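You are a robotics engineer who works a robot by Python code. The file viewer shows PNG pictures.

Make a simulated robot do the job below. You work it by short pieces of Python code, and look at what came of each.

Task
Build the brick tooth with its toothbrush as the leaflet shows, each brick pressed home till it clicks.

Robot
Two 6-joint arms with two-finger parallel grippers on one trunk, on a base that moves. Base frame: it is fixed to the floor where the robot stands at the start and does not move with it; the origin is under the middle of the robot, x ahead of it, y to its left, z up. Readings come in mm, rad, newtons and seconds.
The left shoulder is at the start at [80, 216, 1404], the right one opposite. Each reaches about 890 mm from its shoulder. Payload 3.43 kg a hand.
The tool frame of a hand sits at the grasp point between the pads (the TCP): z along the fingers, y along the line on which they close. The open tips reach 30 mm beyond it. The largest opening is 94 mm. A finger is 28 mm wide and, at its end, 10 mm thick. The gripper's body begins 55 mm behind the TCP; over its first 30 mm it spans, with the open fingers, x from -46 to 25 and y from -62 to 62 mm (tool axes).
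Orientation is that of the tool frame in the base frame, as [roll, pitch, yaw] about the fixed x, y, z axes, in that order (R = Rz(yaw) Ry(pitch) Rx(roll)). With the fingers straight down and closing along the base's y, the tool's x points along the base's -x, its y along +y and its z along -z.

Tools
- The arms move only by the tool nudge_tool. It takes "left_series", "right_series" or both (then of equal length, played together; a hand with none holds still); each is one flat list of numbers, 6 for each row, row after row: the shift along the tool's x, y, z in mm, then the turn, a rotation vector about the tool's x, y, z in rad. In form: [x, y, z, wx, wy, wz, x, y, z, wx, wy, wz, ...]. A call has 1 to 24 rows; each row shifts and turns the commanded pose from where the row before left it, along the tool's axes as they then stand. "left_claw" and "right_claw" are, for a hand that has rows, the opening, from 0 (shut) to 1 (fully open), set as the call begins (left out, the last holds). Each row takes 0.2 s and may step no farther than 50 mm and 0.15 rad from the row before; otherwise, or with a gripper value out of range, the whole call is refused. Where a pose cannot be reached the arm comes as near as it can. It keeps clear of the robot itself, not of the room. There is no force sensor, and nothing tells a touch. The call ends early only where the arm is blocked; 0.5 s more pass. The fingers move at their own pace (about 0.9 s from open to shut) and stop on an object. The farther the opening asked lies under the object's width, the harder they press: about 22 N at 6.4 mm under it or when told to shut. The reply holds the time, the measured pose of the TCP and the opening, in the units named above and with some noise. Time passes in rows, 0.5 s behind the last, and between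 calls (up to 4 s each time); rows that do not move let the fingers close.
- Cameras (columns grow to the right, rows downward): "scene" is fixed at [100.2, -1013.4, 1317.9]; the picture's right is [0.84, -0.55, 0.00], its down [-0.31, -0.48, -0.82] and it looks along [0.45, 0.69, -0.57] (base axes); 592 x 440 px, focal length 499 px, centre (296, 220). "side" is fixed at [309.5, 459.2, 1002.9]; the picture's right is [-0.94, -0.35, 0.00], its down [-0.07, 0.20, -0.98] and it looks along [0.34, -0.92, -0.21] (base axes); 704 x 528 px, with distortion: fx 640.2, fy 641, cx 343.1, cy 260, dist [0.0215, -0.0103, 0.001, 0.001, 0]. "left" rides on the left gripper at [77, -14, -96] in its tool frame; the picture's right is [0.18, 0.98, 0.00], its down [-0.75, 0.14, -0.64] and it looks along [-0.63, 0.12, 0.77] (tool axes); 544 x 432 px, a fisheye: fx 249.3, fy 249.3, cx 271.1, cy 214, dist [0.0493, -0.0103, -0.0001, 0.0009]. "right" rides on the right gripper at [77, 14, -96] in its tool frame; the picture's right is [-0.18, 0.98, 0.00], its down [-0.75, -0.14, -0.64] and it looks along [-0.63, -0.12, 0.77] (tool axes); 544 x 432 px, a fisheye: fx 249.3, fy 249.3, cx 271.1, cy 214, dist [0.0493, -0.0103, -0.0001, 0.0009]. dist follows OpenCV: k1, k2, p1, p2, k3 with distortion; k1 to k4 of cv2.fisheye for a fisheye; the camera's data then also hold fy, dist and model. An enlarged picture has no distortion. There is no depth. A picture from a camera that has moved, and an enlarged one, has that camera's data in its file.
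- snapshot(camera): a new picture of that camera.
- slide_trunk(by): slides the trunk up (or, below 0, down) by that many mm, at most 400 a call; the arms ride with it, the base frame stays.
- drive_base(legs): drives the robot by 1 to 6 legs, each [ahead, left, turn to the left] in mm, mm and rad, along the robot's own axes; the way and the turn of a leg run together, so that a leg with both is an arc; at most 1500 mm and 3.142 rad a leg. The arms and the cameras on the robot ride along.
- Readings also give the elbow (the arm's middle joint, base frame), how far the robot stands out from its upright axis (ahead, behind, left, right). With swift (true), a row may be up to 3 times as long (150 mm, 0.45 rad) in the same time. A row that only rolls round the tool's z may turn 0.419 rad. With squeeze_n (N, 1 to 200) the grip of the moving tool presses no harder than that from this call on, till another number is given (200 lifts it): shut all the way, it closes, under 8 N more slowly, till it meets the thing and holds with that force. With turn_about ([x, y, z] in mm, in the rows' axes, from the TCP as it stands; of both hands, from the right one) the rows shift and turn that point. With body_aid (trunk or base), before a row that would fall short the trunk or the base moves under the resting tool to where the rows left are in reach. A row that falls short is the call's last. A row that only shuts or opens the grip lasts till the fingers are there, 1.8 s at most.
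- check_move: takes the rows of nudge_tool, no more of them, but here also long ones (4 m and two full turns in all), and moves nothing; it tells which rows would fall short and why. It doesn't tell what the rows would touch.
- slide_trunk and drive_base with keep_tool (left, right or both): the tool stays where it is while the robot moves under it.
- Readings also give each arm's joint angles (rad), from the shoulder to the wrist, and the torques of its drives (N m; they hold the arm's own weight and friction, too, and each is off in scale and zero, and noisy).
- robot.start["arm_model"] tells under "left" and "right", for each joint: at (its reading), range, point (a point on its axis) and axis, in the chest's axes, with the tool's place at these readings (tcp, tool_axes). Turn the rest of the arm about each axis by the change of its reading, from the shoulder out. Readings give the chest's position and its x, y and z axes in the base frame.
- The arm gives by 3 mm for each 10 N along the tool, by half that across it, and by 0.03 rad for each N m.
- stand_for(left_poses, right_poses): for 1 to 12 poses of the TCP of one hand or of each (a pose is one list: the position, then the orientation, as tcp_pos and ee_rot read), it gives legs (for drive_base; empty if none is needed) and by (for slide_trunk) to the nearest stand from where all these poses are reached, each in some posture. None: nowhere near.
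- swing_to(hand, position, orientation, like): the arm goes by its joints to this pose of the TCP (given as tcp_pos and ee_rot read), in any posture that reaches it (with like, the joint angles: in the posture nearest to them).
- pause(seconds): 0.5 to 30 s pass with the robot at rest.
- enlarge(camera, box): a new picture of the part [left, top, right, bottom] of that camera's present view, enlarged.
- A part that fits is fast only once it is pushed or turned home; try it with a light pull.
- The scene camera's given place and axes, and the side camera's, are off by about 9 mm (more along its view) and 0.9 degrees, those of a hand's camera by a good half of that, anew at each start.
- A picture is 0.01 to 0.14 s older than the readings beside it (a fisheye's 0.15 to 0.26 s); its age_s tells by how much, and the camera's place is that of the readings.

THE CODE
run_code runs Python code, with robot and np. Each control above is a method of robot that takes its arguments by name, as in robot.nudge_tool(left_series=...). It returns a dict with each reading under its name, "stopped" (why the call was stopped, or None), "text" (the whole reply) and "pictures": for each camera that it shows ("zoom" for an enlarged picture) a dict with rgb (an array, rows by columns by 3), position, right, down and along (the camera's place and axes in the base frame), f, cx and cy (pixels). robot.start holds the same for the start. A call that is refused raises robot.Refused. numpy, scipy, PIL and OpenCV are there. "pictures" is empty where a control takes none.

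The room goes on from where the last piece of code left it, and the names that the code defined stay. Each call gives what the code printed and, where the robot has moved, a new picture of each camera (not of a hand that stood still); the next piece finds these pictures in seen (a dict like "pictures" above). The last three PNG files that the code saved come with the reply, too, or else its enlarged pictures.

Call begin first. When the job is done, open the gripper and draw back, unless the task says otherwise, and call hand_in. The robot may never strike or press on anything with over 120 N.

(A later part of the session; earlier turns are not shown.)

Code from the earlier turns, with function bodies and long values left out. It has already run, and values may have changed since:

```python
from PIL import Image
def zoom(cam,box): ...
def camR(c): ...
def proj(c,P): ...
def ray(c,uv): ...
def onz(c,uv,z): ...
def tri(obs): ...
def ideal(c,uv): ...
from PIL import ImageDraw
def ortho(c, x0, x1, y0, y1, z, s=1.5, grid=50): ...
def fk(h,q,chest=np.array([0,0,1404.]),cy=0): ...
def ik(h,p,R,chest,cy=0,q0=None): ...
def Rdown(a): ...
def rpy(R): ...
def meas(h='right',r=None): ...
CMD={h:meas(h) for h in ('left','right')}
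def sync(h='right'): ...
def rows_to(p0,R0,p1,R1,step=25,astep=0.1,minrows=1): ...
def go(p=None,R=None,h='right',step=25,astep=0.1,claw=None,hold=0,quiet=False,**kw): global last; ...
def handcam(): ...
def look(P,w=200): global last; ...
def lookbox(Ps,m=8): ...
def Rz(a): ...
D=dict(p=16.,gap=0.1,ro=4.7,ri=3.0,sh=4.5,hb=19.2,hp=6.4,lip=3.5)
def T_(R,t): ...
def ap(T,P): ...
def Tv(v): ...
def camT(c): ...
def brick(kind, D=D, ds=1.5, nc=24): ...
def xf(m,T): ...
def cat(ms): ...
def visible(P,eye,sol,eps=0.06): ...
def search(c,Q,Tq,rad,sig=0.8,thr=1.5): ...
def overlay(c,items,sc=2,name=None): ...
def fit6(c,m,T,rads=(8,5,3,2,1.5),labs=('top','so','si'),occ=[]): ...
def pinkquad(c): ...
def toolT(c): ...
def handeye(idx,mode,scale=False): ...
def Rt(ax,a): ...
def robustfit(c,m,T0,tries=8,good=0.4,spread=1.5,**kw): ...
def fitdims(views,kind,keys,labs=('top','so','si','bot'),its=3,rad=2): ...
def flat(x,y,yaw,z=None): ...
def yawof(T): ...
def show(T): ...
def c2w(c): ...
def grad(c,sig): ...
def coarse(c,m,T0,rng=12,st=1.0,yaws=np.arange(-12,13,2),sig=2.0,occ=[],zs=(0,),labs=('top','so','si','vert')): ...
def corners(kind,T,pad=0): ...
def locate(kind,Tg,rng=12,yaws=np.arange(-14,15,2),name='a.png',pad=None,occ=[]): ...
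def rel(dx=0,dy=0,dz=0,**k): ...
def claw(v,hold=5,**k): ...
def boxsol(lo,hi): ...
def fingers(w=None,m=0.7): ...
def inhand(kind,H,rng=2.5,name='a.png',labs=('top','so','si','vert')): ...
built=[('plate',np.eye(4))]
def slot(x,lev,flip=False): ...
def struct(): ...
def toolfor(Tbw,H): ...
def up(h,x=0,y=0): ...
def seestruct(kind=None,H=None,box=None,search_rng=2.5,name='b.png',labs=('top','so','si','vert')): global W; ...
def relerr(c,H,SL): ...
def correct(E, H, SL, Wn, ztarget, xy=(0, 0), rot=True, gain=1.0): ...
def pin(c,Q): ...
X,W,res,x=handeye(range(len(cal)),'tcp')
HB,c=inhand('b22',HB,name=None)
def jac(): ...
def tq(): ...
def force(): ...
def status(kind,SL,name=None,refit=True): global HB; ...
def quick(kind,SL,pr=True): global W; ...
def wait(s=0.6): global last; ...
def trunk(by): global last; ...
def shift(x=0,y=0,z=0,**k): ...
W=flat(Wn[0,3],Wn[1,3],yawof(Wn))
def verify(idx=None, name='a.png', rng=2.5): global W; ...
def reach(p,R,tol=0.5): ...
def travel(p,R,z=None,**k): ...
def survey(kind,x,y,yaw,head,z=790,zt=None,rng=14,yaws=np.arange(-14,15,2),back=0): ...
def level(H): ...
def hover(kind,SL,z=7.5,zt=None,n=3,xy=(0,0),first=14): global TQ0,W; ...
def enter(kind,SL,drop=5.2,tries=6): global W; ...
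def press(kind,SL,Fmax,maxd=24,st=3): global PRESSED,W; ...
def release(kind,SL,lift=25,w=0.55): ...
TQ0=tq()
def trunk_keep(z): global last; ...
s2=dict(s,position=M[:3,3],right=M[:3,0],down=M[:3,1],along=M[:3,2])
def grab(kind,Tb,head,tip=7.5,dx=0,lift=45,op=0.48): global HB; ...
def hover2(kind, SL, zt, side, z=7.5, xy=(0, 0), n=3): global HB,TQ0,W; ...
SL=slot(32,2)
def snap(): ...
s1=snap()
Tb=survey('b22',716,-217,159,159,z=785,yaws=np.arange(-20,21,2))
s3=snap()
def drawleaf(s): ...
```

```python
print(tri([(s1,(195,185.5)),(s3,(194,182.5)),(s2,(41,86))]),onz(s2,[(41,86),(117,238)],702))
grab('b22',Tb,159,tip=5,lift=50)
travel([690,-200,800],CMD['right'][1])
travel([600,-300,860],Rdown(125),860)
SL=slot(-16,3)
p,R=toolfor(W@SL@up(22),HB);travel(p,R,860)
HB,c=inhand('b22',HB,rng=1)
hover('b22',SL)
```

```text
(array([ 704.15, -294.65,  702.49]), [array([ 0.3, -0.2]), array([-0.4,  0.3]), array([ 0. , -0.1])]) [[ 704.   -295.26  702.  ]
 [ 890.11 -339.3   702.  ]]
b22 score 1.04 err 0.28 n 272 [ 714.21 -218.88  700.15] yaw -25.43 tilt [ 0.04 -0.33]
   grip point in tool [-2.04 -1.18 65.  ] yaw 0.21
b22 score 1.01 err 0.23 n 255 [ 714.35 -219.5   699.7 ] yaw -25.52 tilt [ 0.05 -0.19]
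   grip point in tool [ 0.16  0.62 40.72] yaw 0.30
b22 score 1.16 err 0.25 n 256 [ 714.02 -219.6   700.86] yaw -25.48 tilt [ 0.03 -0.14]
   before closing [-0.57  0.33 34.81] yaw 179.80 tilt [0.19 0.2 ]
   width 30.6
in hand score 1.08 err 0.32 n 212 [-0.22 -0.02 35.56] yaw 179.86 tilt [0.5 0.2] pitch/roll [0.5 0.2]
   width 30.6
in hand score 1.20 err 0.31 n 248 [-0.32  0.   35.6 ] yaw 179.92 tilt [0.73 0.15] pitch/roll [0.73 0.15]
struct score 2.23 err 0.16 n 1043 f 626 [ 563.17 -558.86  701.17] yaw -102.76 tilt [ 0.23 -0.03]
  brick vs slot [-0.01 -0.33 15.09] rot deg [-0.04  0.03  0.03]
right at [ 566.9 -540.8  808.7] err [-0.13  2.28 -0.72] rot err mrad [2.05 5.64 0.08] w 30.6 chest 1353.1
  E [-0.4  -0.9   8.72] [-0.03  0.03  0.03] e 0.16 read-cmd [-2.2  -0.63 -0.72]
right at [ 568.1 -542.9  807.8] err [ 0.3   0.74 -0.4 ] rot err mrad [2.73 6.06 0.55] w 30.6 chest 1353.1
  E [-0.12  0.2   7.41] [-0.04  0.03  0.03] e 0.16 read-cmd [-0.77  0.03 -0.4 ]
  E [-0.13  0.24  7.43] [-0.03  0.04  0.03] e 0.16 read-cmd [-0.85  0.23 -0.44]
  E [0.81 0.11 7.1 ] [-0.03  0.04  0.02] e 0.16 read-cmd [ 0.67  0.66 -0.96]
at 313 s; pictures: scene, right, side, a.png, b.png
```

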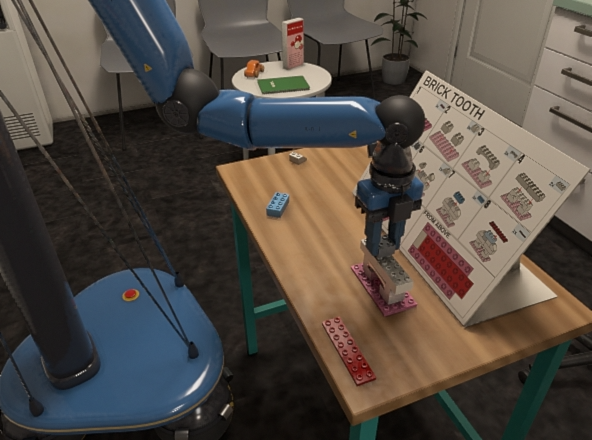

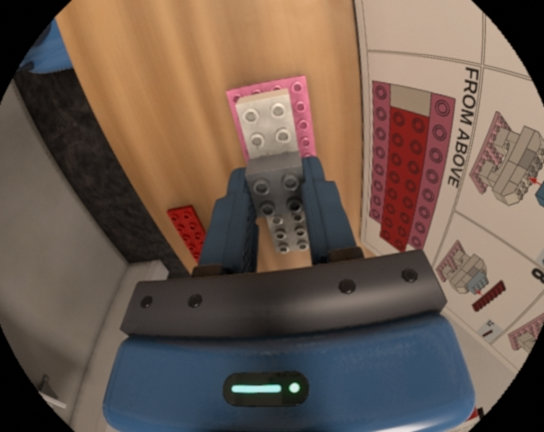

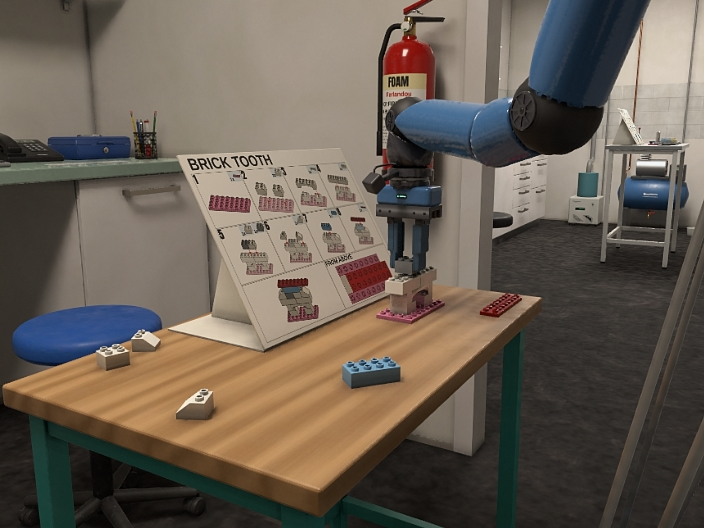

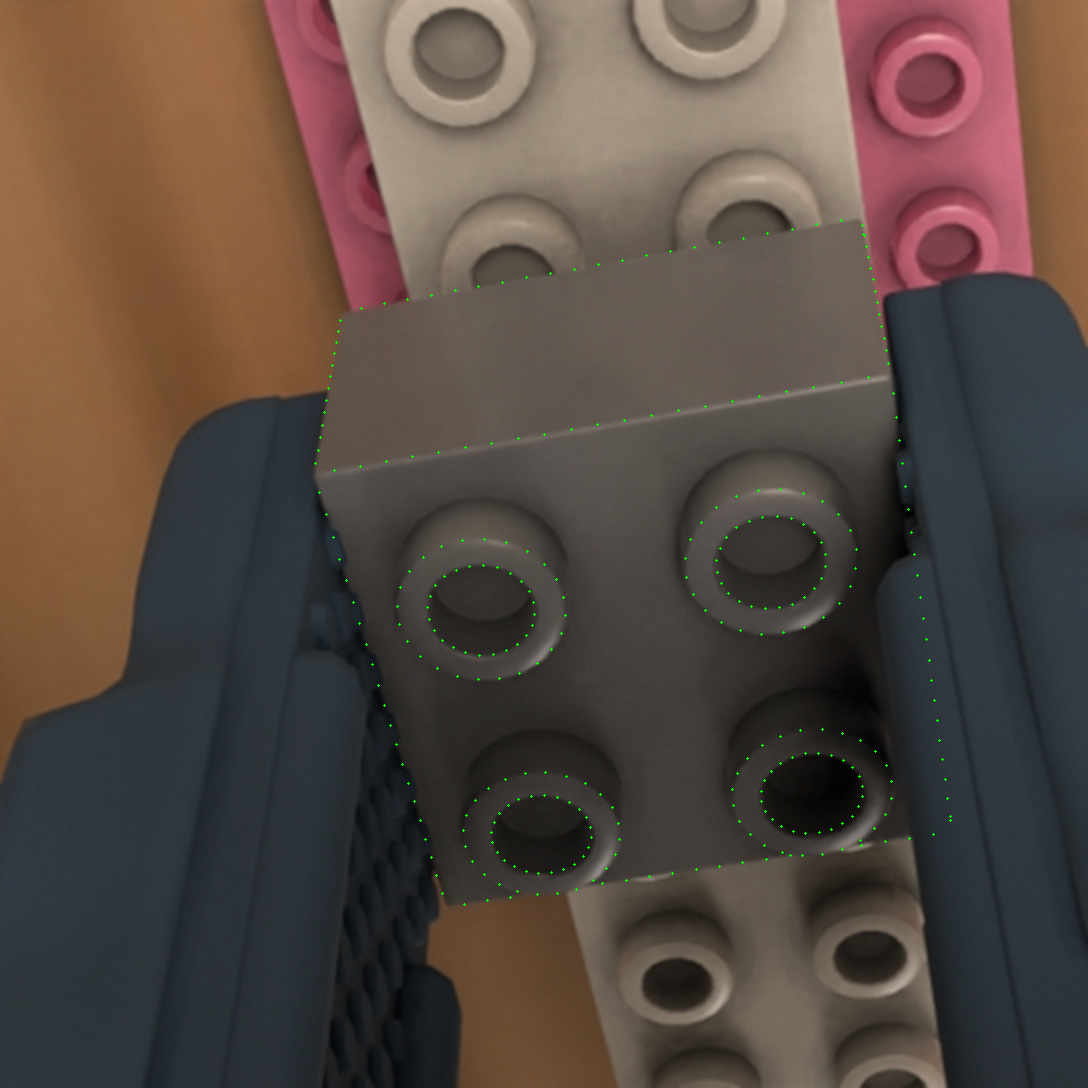

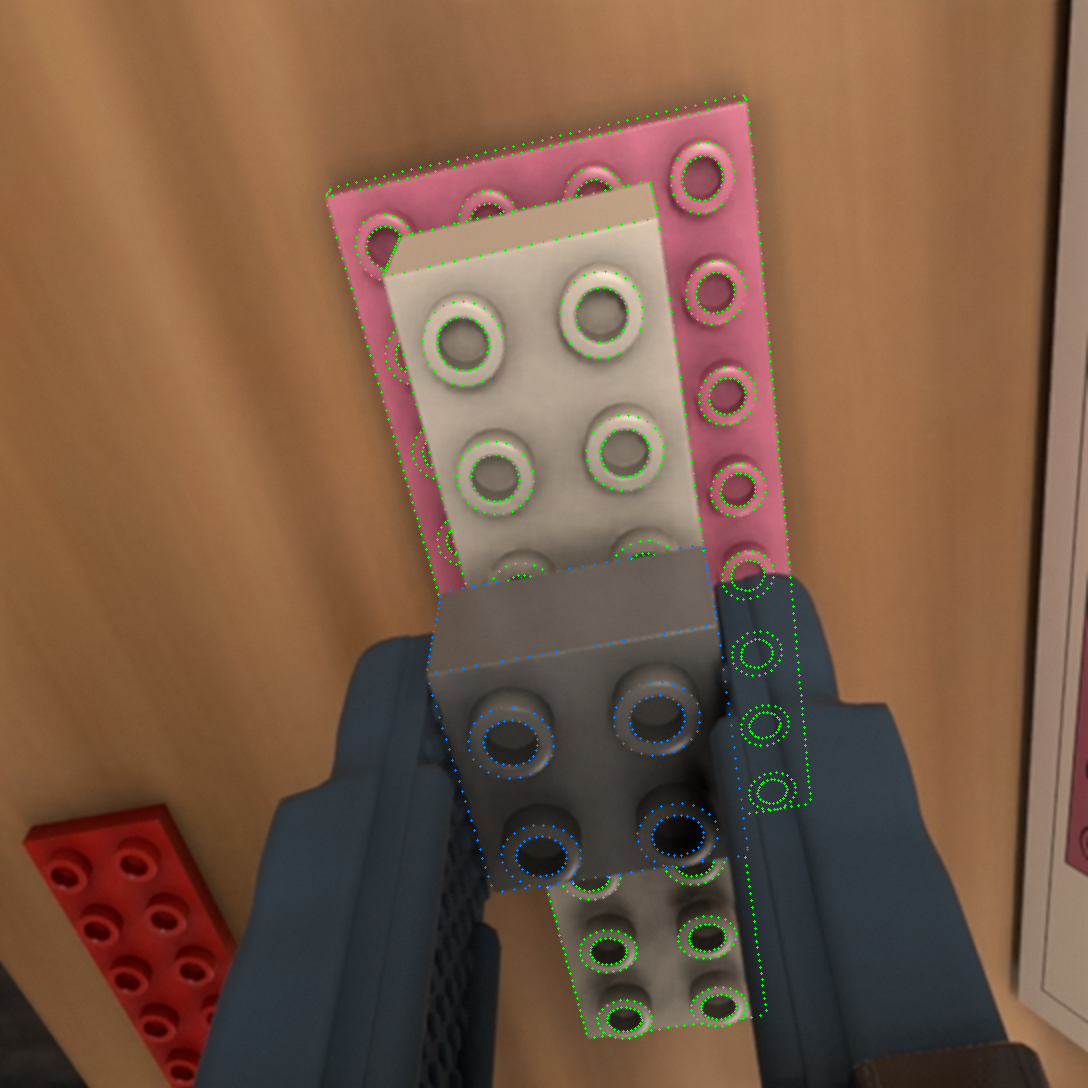

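```python
if enter('b22',SL):
    E=press('b22',SL,18)
    H,c=inhand('b22',HB,name=None);Wn,c=seestruct('b22',H,name=None);E=relerr(c,H,SL)
    if E[2,3]<0.6:
        c=release('b22',SL,lift=30)
z=zoom('side',[355,235,485,335]);Image.fromarray(z['rgb']).save('b.png')
```

```text
E [ 0.4  -0.09  2.93] [-0.02  0.01  0.05] e 0.17 read-cmd [-0.46 -0.23 -1.26]
  F [ 0.36 -0.77  1.63]
  E [ 0.39 -0.06  2.5 ] [ 0.04 -0.04  0.04] e 0.16 read-cmd [-0.48 -0.13  1.34]
  d 3 F [-1.12  0.95  8.29]
  E [ 0.39 -0.05  2.21] [ 0.21 -0.15  0.06] e 0.16 read-cmd [-1.26  1.03  4.34]
  d 6 F [-0.67  0.65 11.75]
  E [ 0.37 -0.04 -0.46] [ 0.01 -0.16  0.02] e 0.17 read-cmd [-1.2   0.32  3.14]
  d 9 F [-2.92 -0.21 11.74]
  E [ 0.37 -0.04 -0.48] [ 0.04 -0.17  0.03] e 0.15 read-cmd [-1.18  0.23  6.14]
  d 12 F [-1.45 -0.8  16.75]
  E [ 0.39 -0.02 -0.52] [ 0.13 -0.2   0.05] e 0.16 read-cmd [-1.18  0.23  9.04]
  d 15 F [-3.63  0.21 23.14]
in hand score 1.20 err 0.29 n 245 [-0.38 -0.05 35.59] yaw -179.96 tilt [0.8  0.27] pitch/roll [0.8  0.27]
struct score 2.23 err 0.16 n 1032 f 584 [ 564.58 -558.35  699.22] yaw -102.65 tilt [0.2  0.01]
  brick vs slot [ 0.45 -0.07 -0.51] rot deg [ 0.01 -0.27 -0.08]
struct score 2.21 err 0.17 n 1942 f 647 [ 561.81 -557.74  699.77] yaw -102.76 tilt [ 0.15 -0.07]
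    0 plate top centre off [ 0.04 -0.02 -0.21] rot [ 0.08 -0.07  0.01] e 0.11 n 699
    1 b22 top centre off [-108.97   -0.08  131.18] rot [ -0.01 -97.04  -0.08] e 0.23 n 100
numpy/_core/fromnumeric.py:3860: RuntimeWarning: Mean of empty slice.
  return _methods._mean(a, axis=axis, dtype=dtype,
numpy/_core/_methods.py:144: RuntimeWarning: invalid value encountered in scalar divide
  ret = ret.dtype.type(ret / rcount)
    2 b22 top centre off [-56.3   -0.12 213.48] rot [  0.02 -56.61   0.12] e nan n 0
    3 arch top centre off [-85.66  -0.1  130.11] rot [  0.07 -95.5    0.01] e 0.22 n 109
    4 b24 top centre off [ 0.1  -0.02 -0.23] rot [ 0.2  -0.18  0.01] e 0.10 n 315
    5 b24 top centre off [-0.1   0.    0.22] rot [0.18 0.19 0.02] e 0.15 n 433
    6 b22 top centre off [ 0.25 -0.05 -0.44] rot [ 0.02 -0.56 -0.05] e 0.16 n 314
at 326 s; pictures: scene, right, side, a.png, b.png
```

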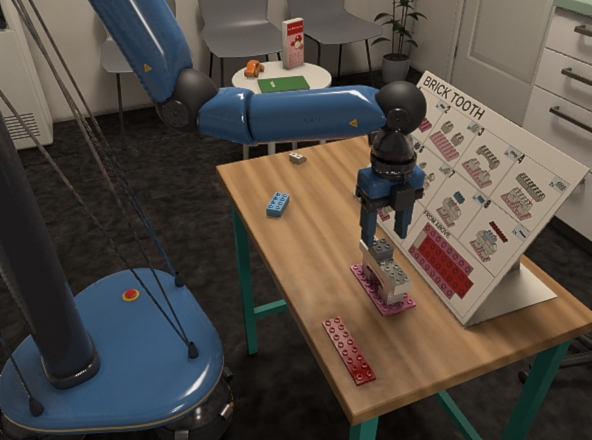

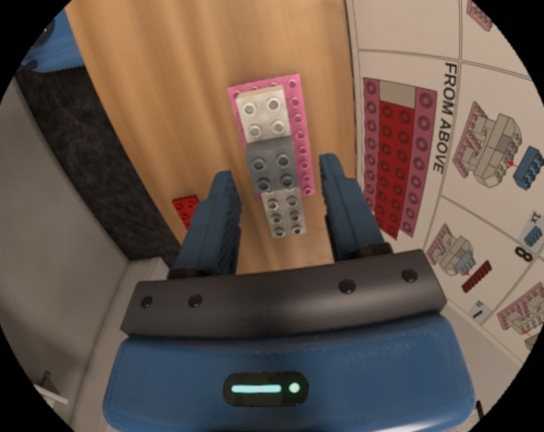

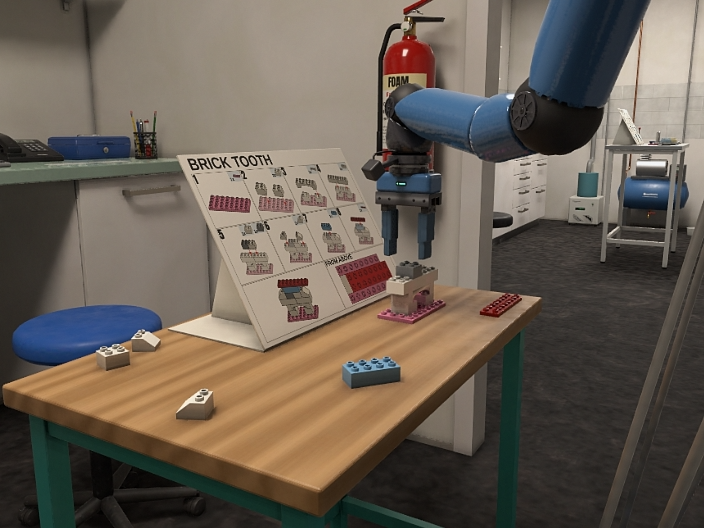

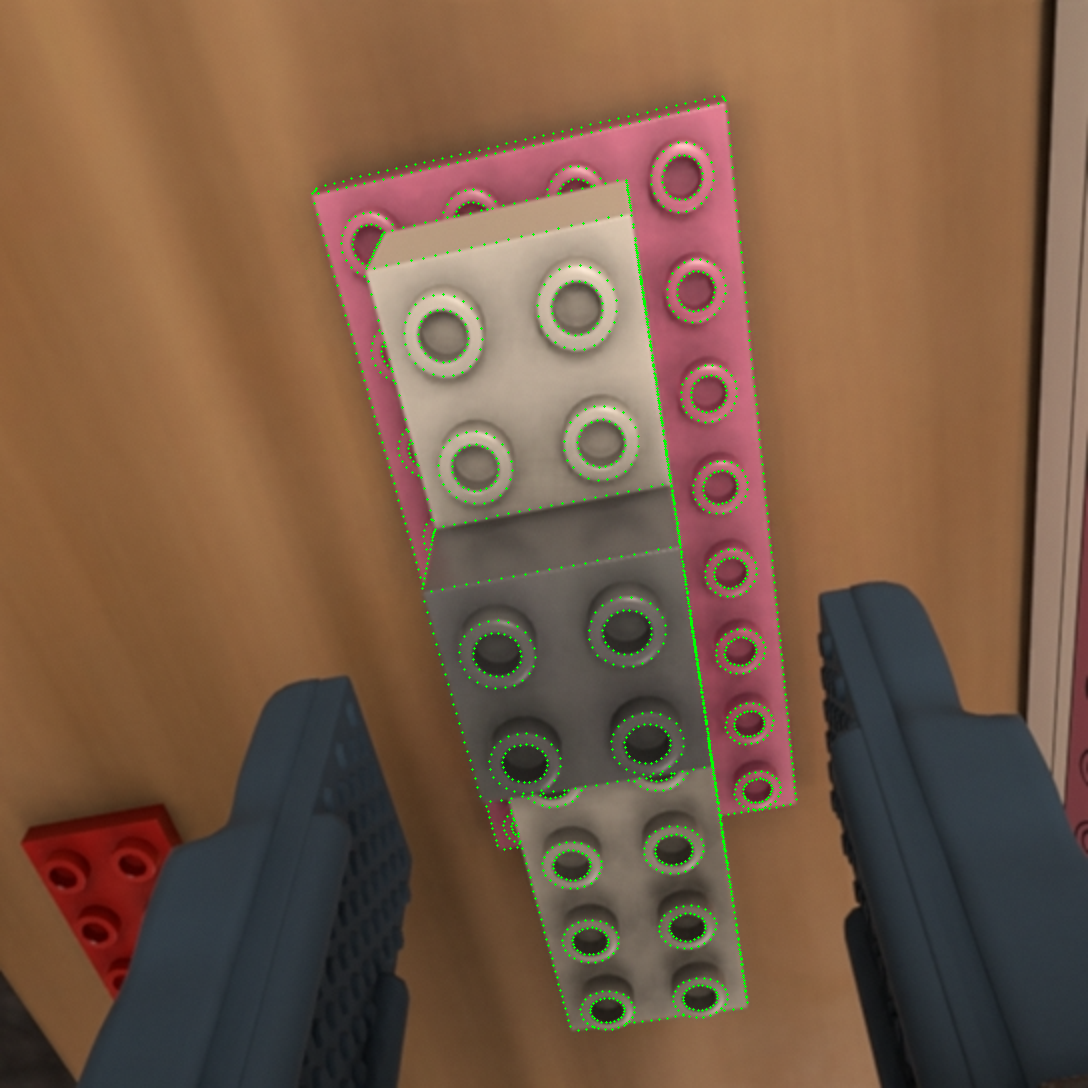

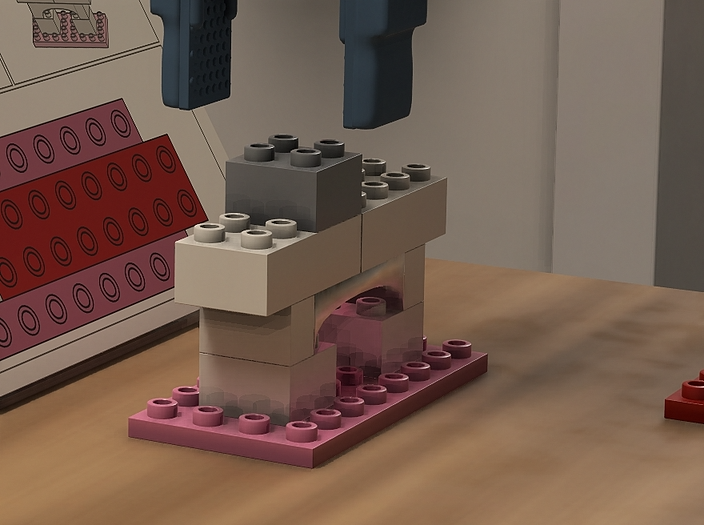

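```python
def release(kind,SL,lift=30,w=0.55,idx=None):
    shift(z=max(PRESSED-1.5,0),step=3);wait()
    claw(w,quiet=True);shift(z=lift,step=8);wait()
    built.append((kind,SL));return verify(idx=idx or [0,len(built)-1])
travel([600,-300,850],Rdown(125),850)
travel([765,-140,795],Rdown(160),850)
trunk_keep(1210)
Tb=survey('b22',864,-188,152,152,z=790,yaws=np.arange(-30,31,2))
s4=snap()
im=Image.fromarray(s4['rgb']).resize((1088,864),Image.BICUBIC);d=ImageDraw.Draw(im)
for u,v in proj(s4,np.linspace([704,-294.7,702],[852,-330,965],25))*2: d.ellipse([u-2,v-2,u+2,v+2],fill=(255,0,0))
im.save('b.png')
```

```text
trunk [162.7, 0.8, 1210.5] tool err [ 0.5  0.9 -1. ] [ 5.69  2.18 -1.54]
b22 score 1.22 err 0.21 n 279 [ 870.18 -188.69  700.31] yaw 151.71 tilt [ 0.17 -0.15]
at 340 s; pictures: scene, right, left, side, a.png, b.png
```

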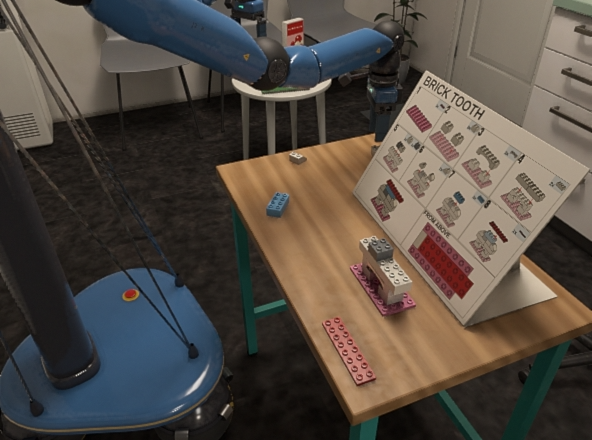

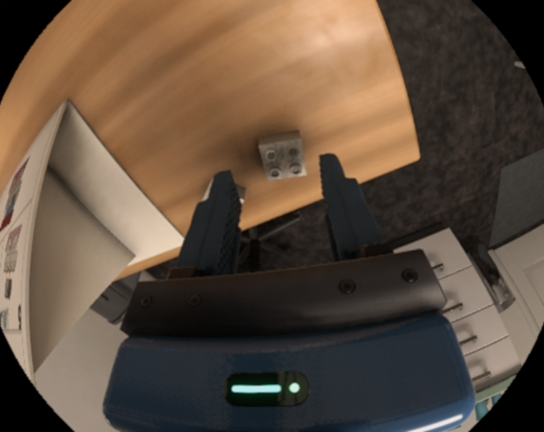

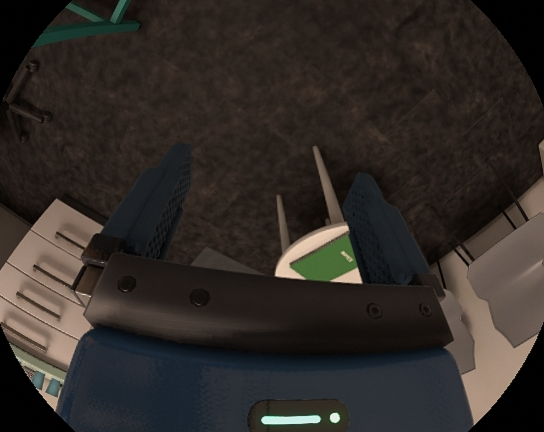

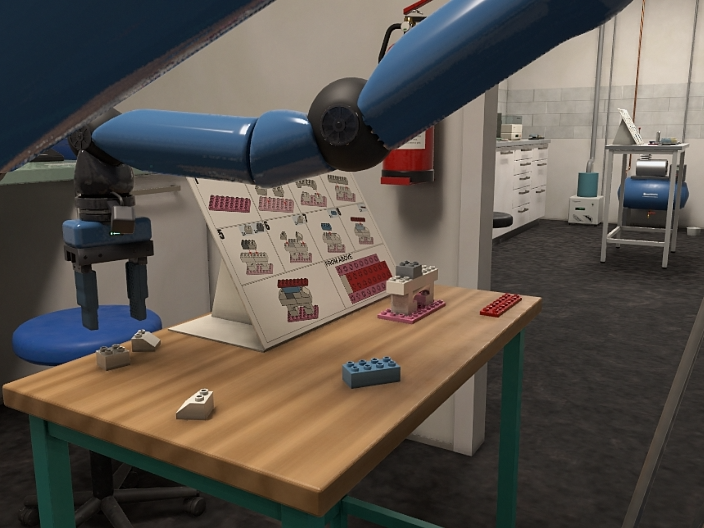

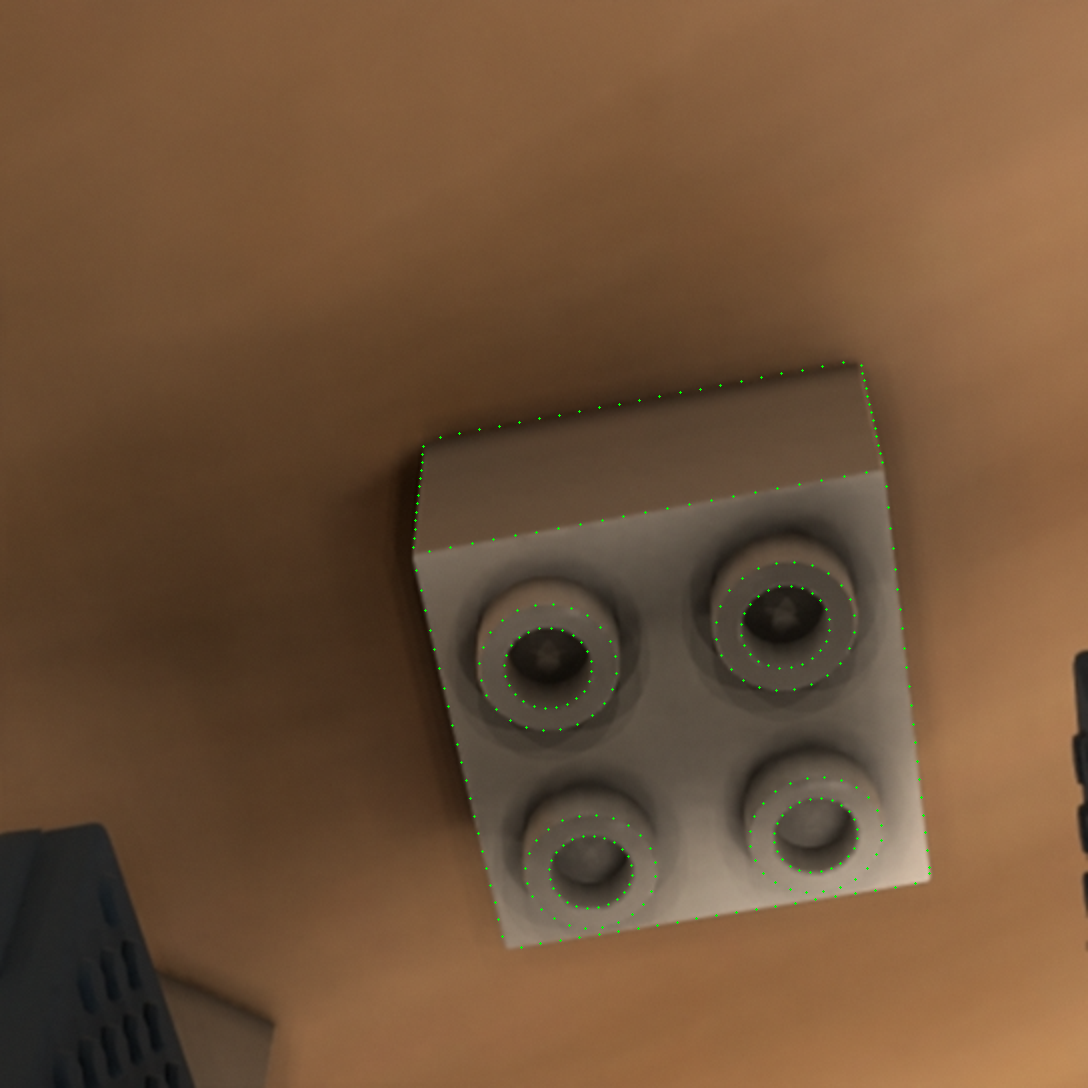

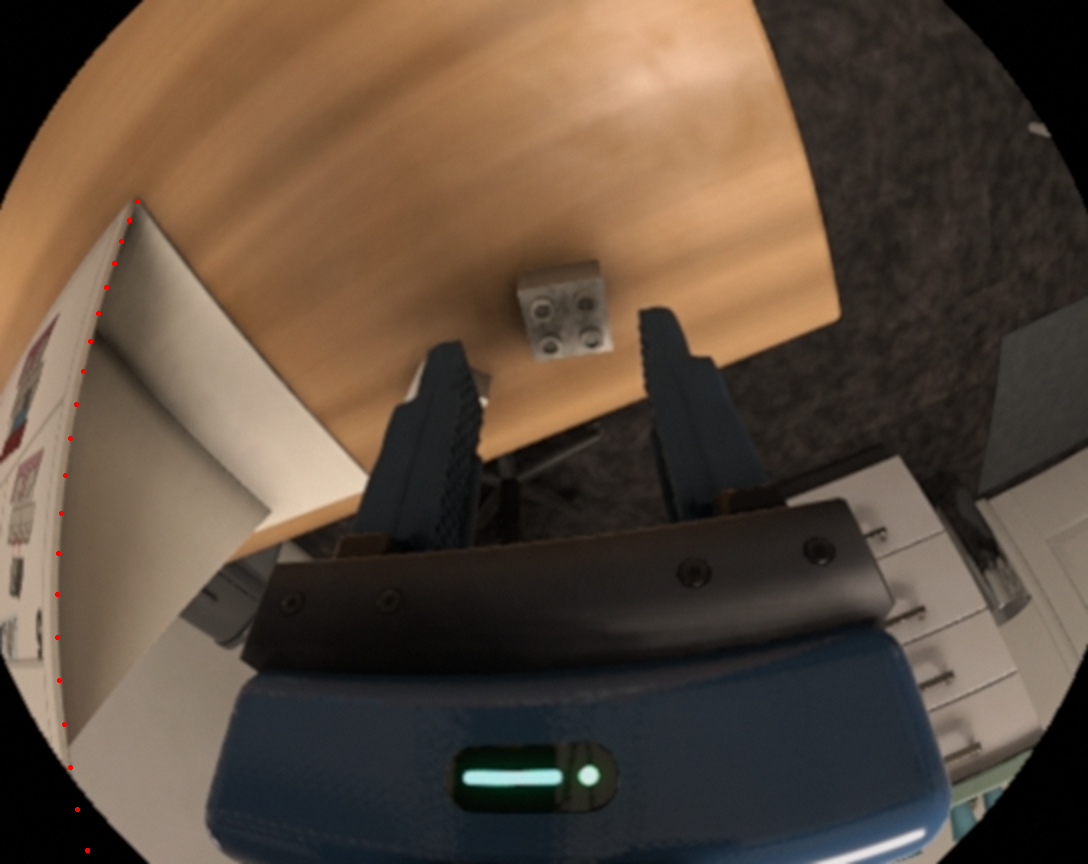

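```python
grab('b22',Tb,152,tip=5,lift=55,dx=1)
go([765,-140,795],quiet=True);wait()
trunk_keep(1353)
travel([600,-300,865],Rdown(125),865)
SL=slot(16,3)
hover2('b22',SL,865,(3.5,0),xy=(0.3,0))
```

```text
b22 score 1.05 err 0.26 n 275 [ 869.55 -188.26  699.94] yaw -28.31 tilt [ 0.16 -0.03]
   grip point in tool [-1.11  1.61 64.51] yaw 0.01
b22 score 1.00 err 0.27 n 271 [ 870.06 -187.38  700.21] yaw -28.28 tilt [-0.03  0.07]
   grip point in tool [ 0.18 -1.9  40.27] yaw -0.00
b22 score 1.01 err 0.27 n 277 [ 870.61 -187.75  700.7 ] yaw -28.34 tilt [0.02 0.05]
   before closing [ 0.78  0.66 34.99] yaw -179.97 tilt [0.22 0.12]
   width 30.5
in hand score 1.11 err 0.32 n 229 [ 0.37 -0.21 35.45] yaw -179.87 tilt [0.55 0.68] pitch/roll [0.55 0.68]
   width 30.5
trunk [161.1, 0.2, 1354.0] tool err [-0.8  0.1  0.6] [2.42 3.24 0.21]
in hand score 1.68 err 0.24 n 250 [ 0.53  0.01 35.3 ] yaw 179.99 tilt [0.44 0.24] pitch/roll [0.44 0.24]
struct score 2.16 err 0.16 n 1234 f 547 [ 562.14 -557.32  699.58] yaw -102.81 tilt [0.03 0.13]
  brick vs slot [ 1.98 -1.08 28.16] rot deg [0.64 0.35 0.5 ]
right at [ 559.6 -578.1  809.7] err [ 1.33  0.95 -0.52] rot err mrad [ 3.25 -1.73  4.34] w 30.5 chest 1354.0
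struct score 2.21 err 0.15 n 1102 f 492 [ 562.26 -558.    700.44] yaw -102.87 tilt [0.1  0.07]
  brick vs slot [ 4.1   1.54 10.27] rot deg [-0.02  0.06  0.01]
right at [ 557.5 -574.2  805.7] err [-0.11  0.76 -1.74] rot err mrad [ 4.43 -1.63  4.44] w 30.5 chest 1354.0
  E [ 0.24 -0.1   6.85] [-0.01  0.1  -0.01] e 0.18 read-cmd [-0.72 -0.28 -1.74]
  E [0.26 0.15 7.55] [-0.    0.09 -0.01] e 0.17 read-cmd [-0.41 -0.04 -0.97]
  E [0.26 0.1  7.51] [-0.01  0.09 -0.01] e 0.17 read-cmd [-0.42  0.01 -1.05]
at 369 s; pictures: scene, right, left, side, a.png, b.png
```

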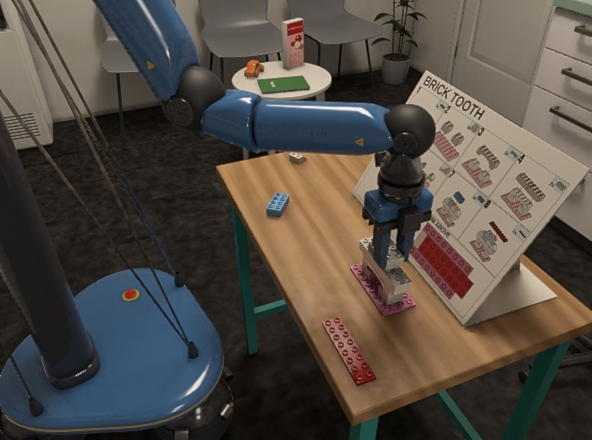

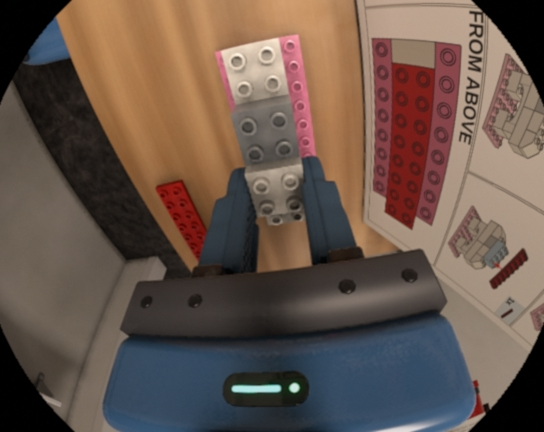

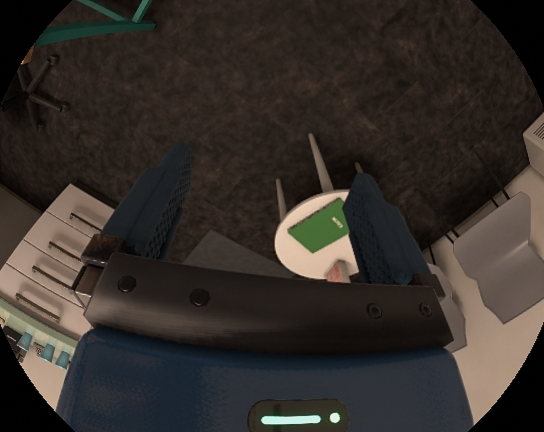

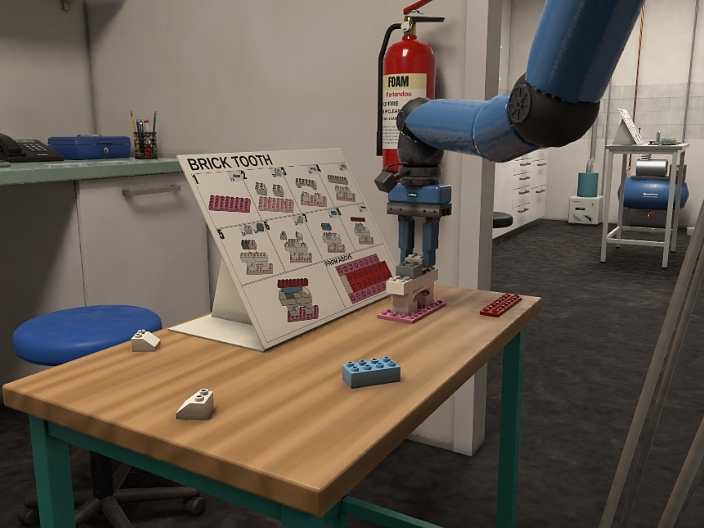

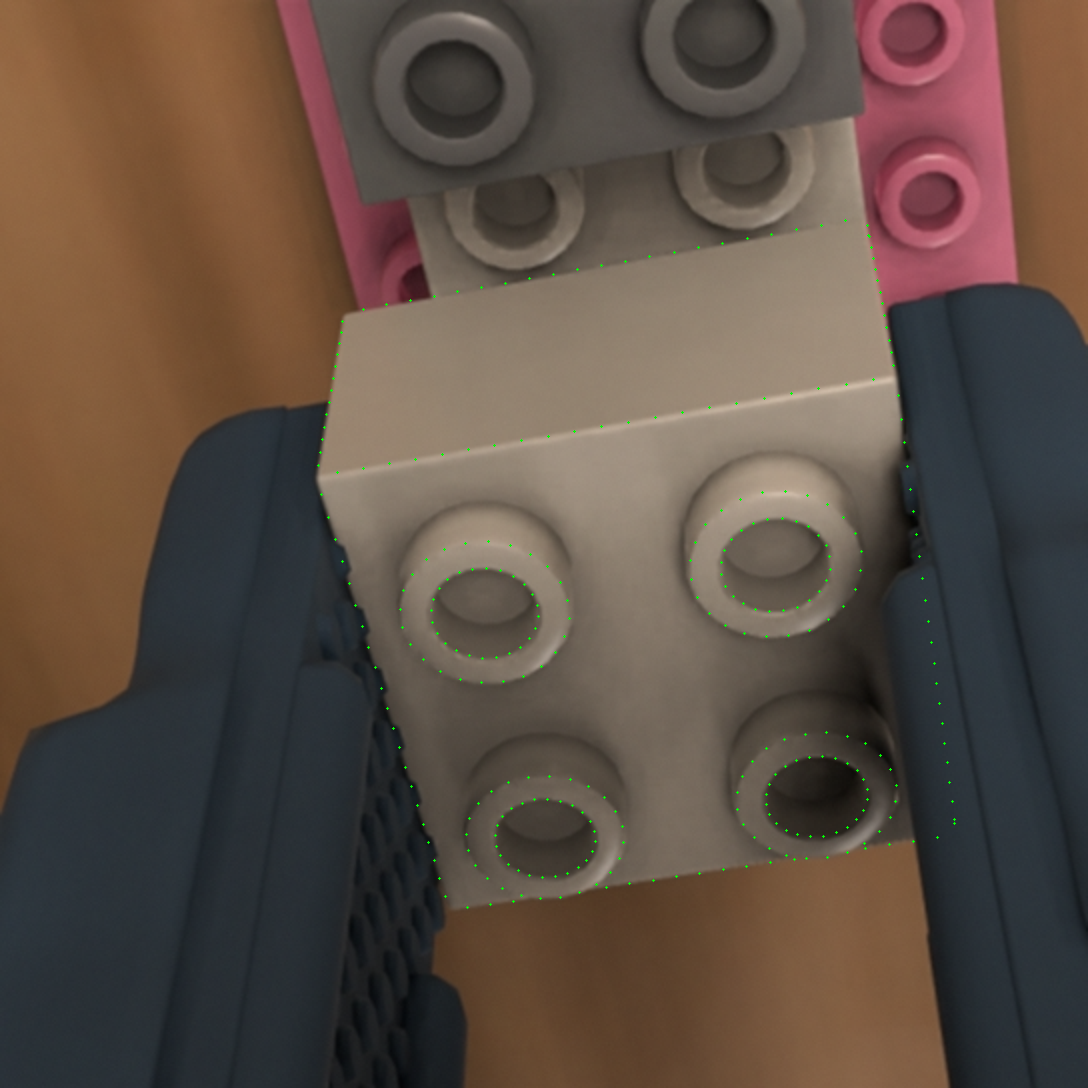

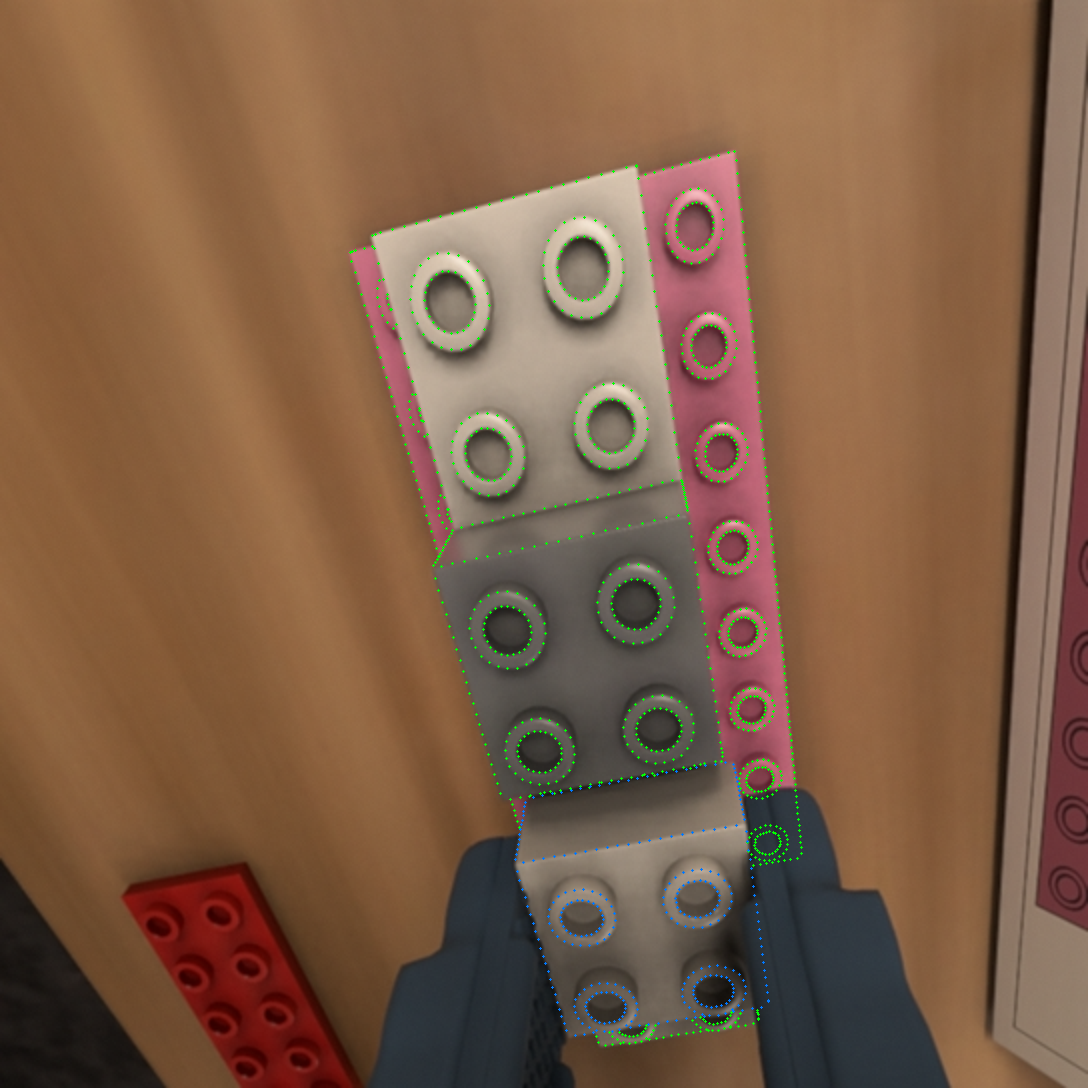

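```python
if enter('b22',SL):
    E=press('b22',SL,18)
    H,c=inhand('b22',HB,name=None);Wn,c=seestruct('b22',H,name=None);E=relerr(c,H,SL)
    if E[2,3]<0.6:
        c=release('b22',SL,lift=30)
        z=zoom('side',[355,235,485,335]);Image.fromarray(z['rgb']).save('b.png')
        print(onz(s1,[(708/2,143/2),(739/2,117/2)],723.5))
        travel([600,-300,850],Rdown(140),850)
        Tb=survey('slope',683,-98,10,190,z=785,yaws=np.arange(-30,31,2))
```

```text
E [ 0.29 -0.13  3.33] [0.03 0.07 0.08] e 0.17 read-cmd [-1.58  0.59  0.15]
  F [ 0.65 -0.38  0.92]
  E [ 0.32 -0.09  2.79] [0.1  0.12 0.11] e 0.17 read-cmd [-1.48  0.61  2.65]
  d 3 F [-0.07  1.63  5.87]
  E [ 0.32 -0.11  2.44] [0.13 0.11 0.11] e 0.16 read-cmd [-1.51  0.7   4.55]
  d 6 F [-0.77  2.6  10.6 ]
  E [ 0.3  -0.11 -0.18] [0.19 0.08 0.11] e 0.18 read-cmd [-1.45 -0.    5.75]
  d 9 F [-0.51  2.84 11.21]
  E [ 0.32 -0.08 -0.23] [0.24 0.04 0.11] e 0.18 read-cmd [-1.45 -0.    8.65]
  d 12 F [-1.61  3.21 15.88]
  E [ 0.32 -0.09 -0.23] [0.24 0.03 0.11] e 0.17 read-cmd [-1.35  0.02 11.65]
  d 15 F [-2.2   4.36 23.01]
in hand score 1.71 err 0.23 n 226 [ 0.42 -0.08 35.43] yaw -179.90 tilt [0.39 0.35] pitch/roll [0.39 0.35]
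struct score 2.41 err 0.18 n 1162 f 487 [ 561.82 -557.24  700.22] yaw -102.97 tilt [0.09 0.1 ]
  brick vs slot [ 0.42 -0.16 -0.38] rot deg [0.13 0.07 0.01]
struct score 2.16 err 0.18 n 1697 f 552 [ 561.14 -557.5   701.69] yaw -102.90 tilt [ 0.23 -0.1 ]
    0 plate top centre off [ 0.05  0.   -0.29] rot [ 0.03 -0.09  0.02] e 0.13 n 663
    7 b22 top centre off [ 0.16 -0.04 -0.12] rot [-0.1  -0.06  0.05] e 0.11 n 279
[[ 679.69 -108.2   723.5 ]
 [ 675.73  -92.42  723.5 ]]
slope score 1.38 err 0.33 n 190 [687.93 -97.19 700.83] yaw 14.77 tilt [-1.25  0.08]
at 391 s; pictures: scene, right, side, b.png, a.png
```

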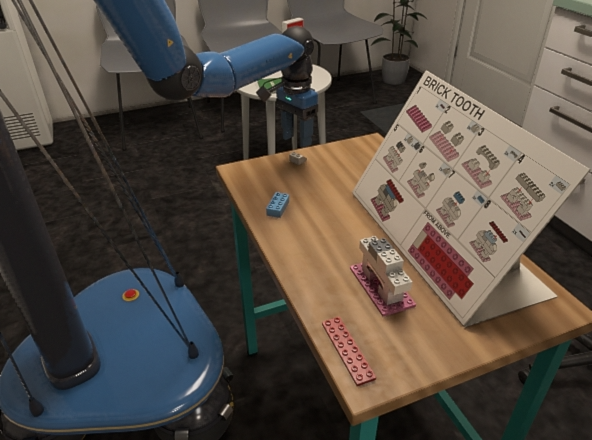

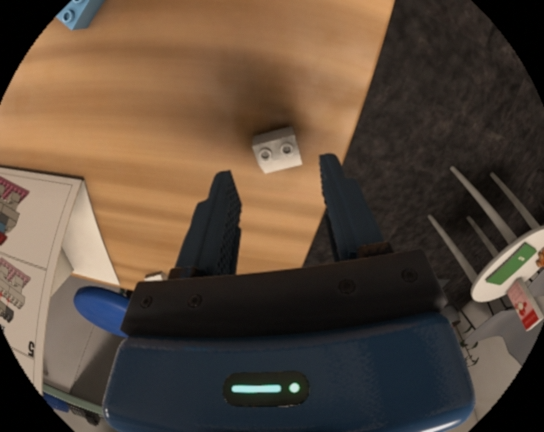

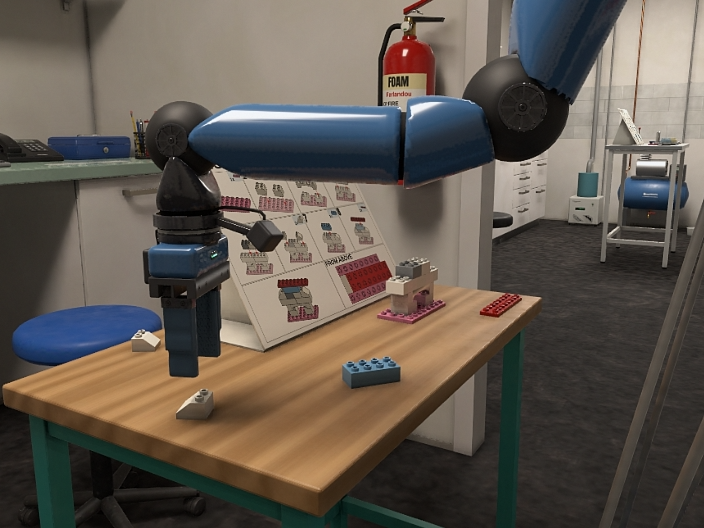

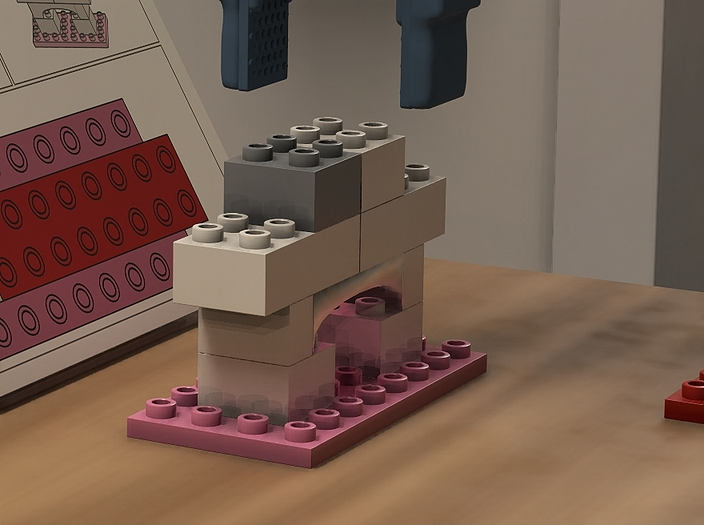

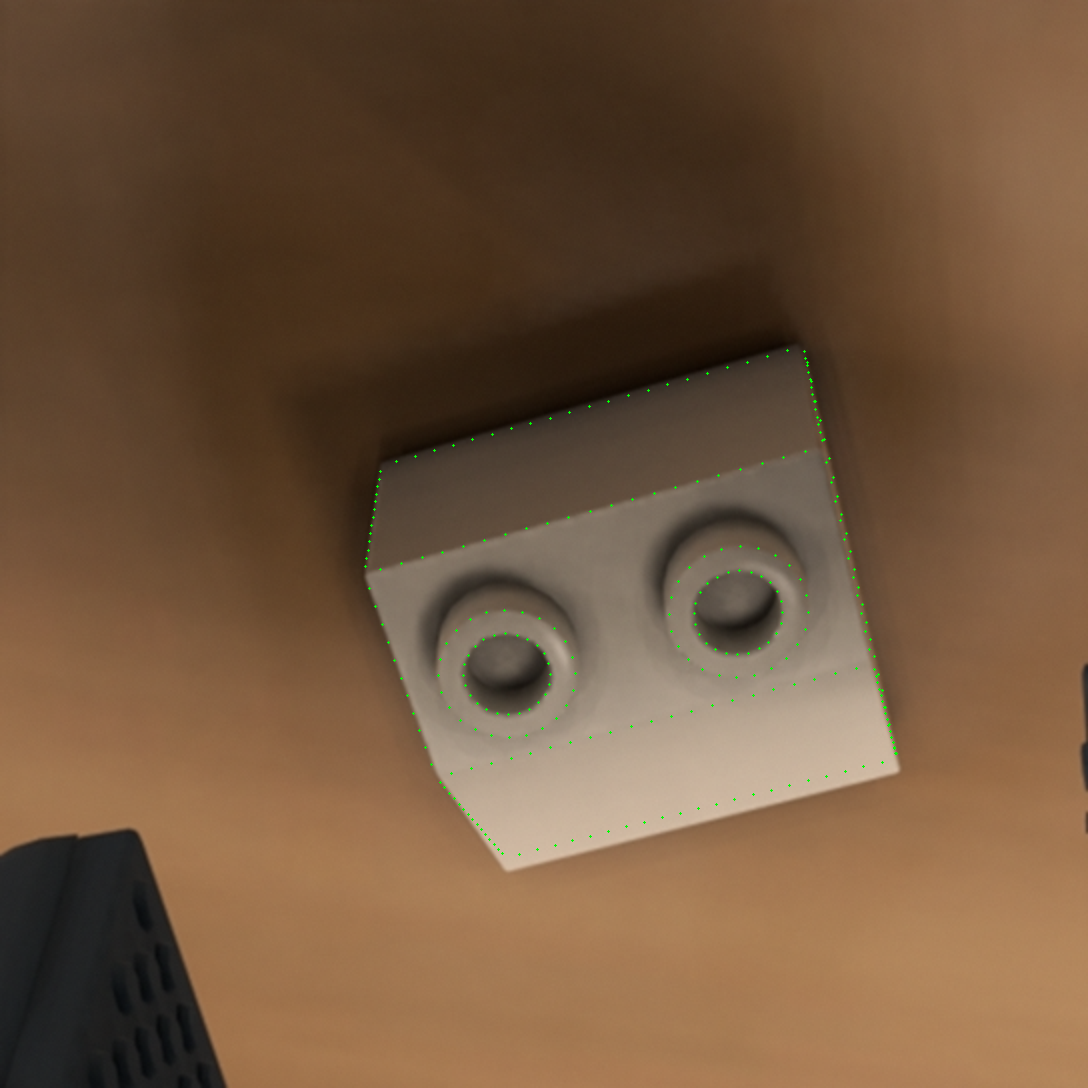

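```python
D['lip']=6.4
sv=[]
Tb=flat(Tb[0,3],Tb[1,3],yawof(Tb))
for hd,bk in((194,0),(130,20),(70,20)):
    travel(np.r_[Tb[:2,3],775]+bk*Rdown(hd)[:,0],Rdown(hd))
    T,c=locate('slope',Tb,3,[-1,0,1],pad=4,name=None);sv.append(c)
Dn=fitdims(sv,'slope',['lip'],labs=('top','so','si','vert'),rad=5)
Dn=fitdims(sv,'slope',['lip','gap'],labs=('top','so','si','vert'),rad=3)
for c in sv: print(show(c2w(c)@c['T']))
overlay(sv[0],[(brick('slope',Dn),sv[0]['T'])],name='a.png');overlay(sv[2],[(brick('slope',Dn),sv[2]['T'])],name='b.png')
```

```text
slope score 1.44 err 0.25 n 215 [687.38 -96.77 700.29] yaw 14.98 tilt [-0.69 -0.18]
slope score 1.14 err 0.26 n 199 [688.53 -96.1  699.35] yaw 14.93 tilt [-0.53  0.  ]
slope score 1.53 err 0.29 n 205 [687.56 -96.96 699.5 ] yaw 14.99 tilt [0.24 0.27]
{'lip': np.float64(6.937)} 0.16172192926810974
{'lip': np.float64(6.956)} 0.1640546957499287
{'lip': np.float64(6.968)} 0.16279644543922062
{'lip': np.float64(6.981), 'gap': np.float64(0.259)} 0.15649487702270753
{'lip': np.float64(7.005), 'gap': np.float64(0.262)} 0.16335070836443627
{'lip': np.float64(7.008), 'gap': np.float64(0.263)} 0.15889741986281639
[687.07 -96.81 700.32] yaw 14.99 tilt [-0.07 -0.11]
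[688.16 -95.77 699.75] yaw 15.07 tilt [ 0.03 -0.11]
[687.84 -96.46 700.19] yaw 15.04 tilt [0.17 0.06]
at 398 s; pictures: scene, right, side, a.png, b.png
```

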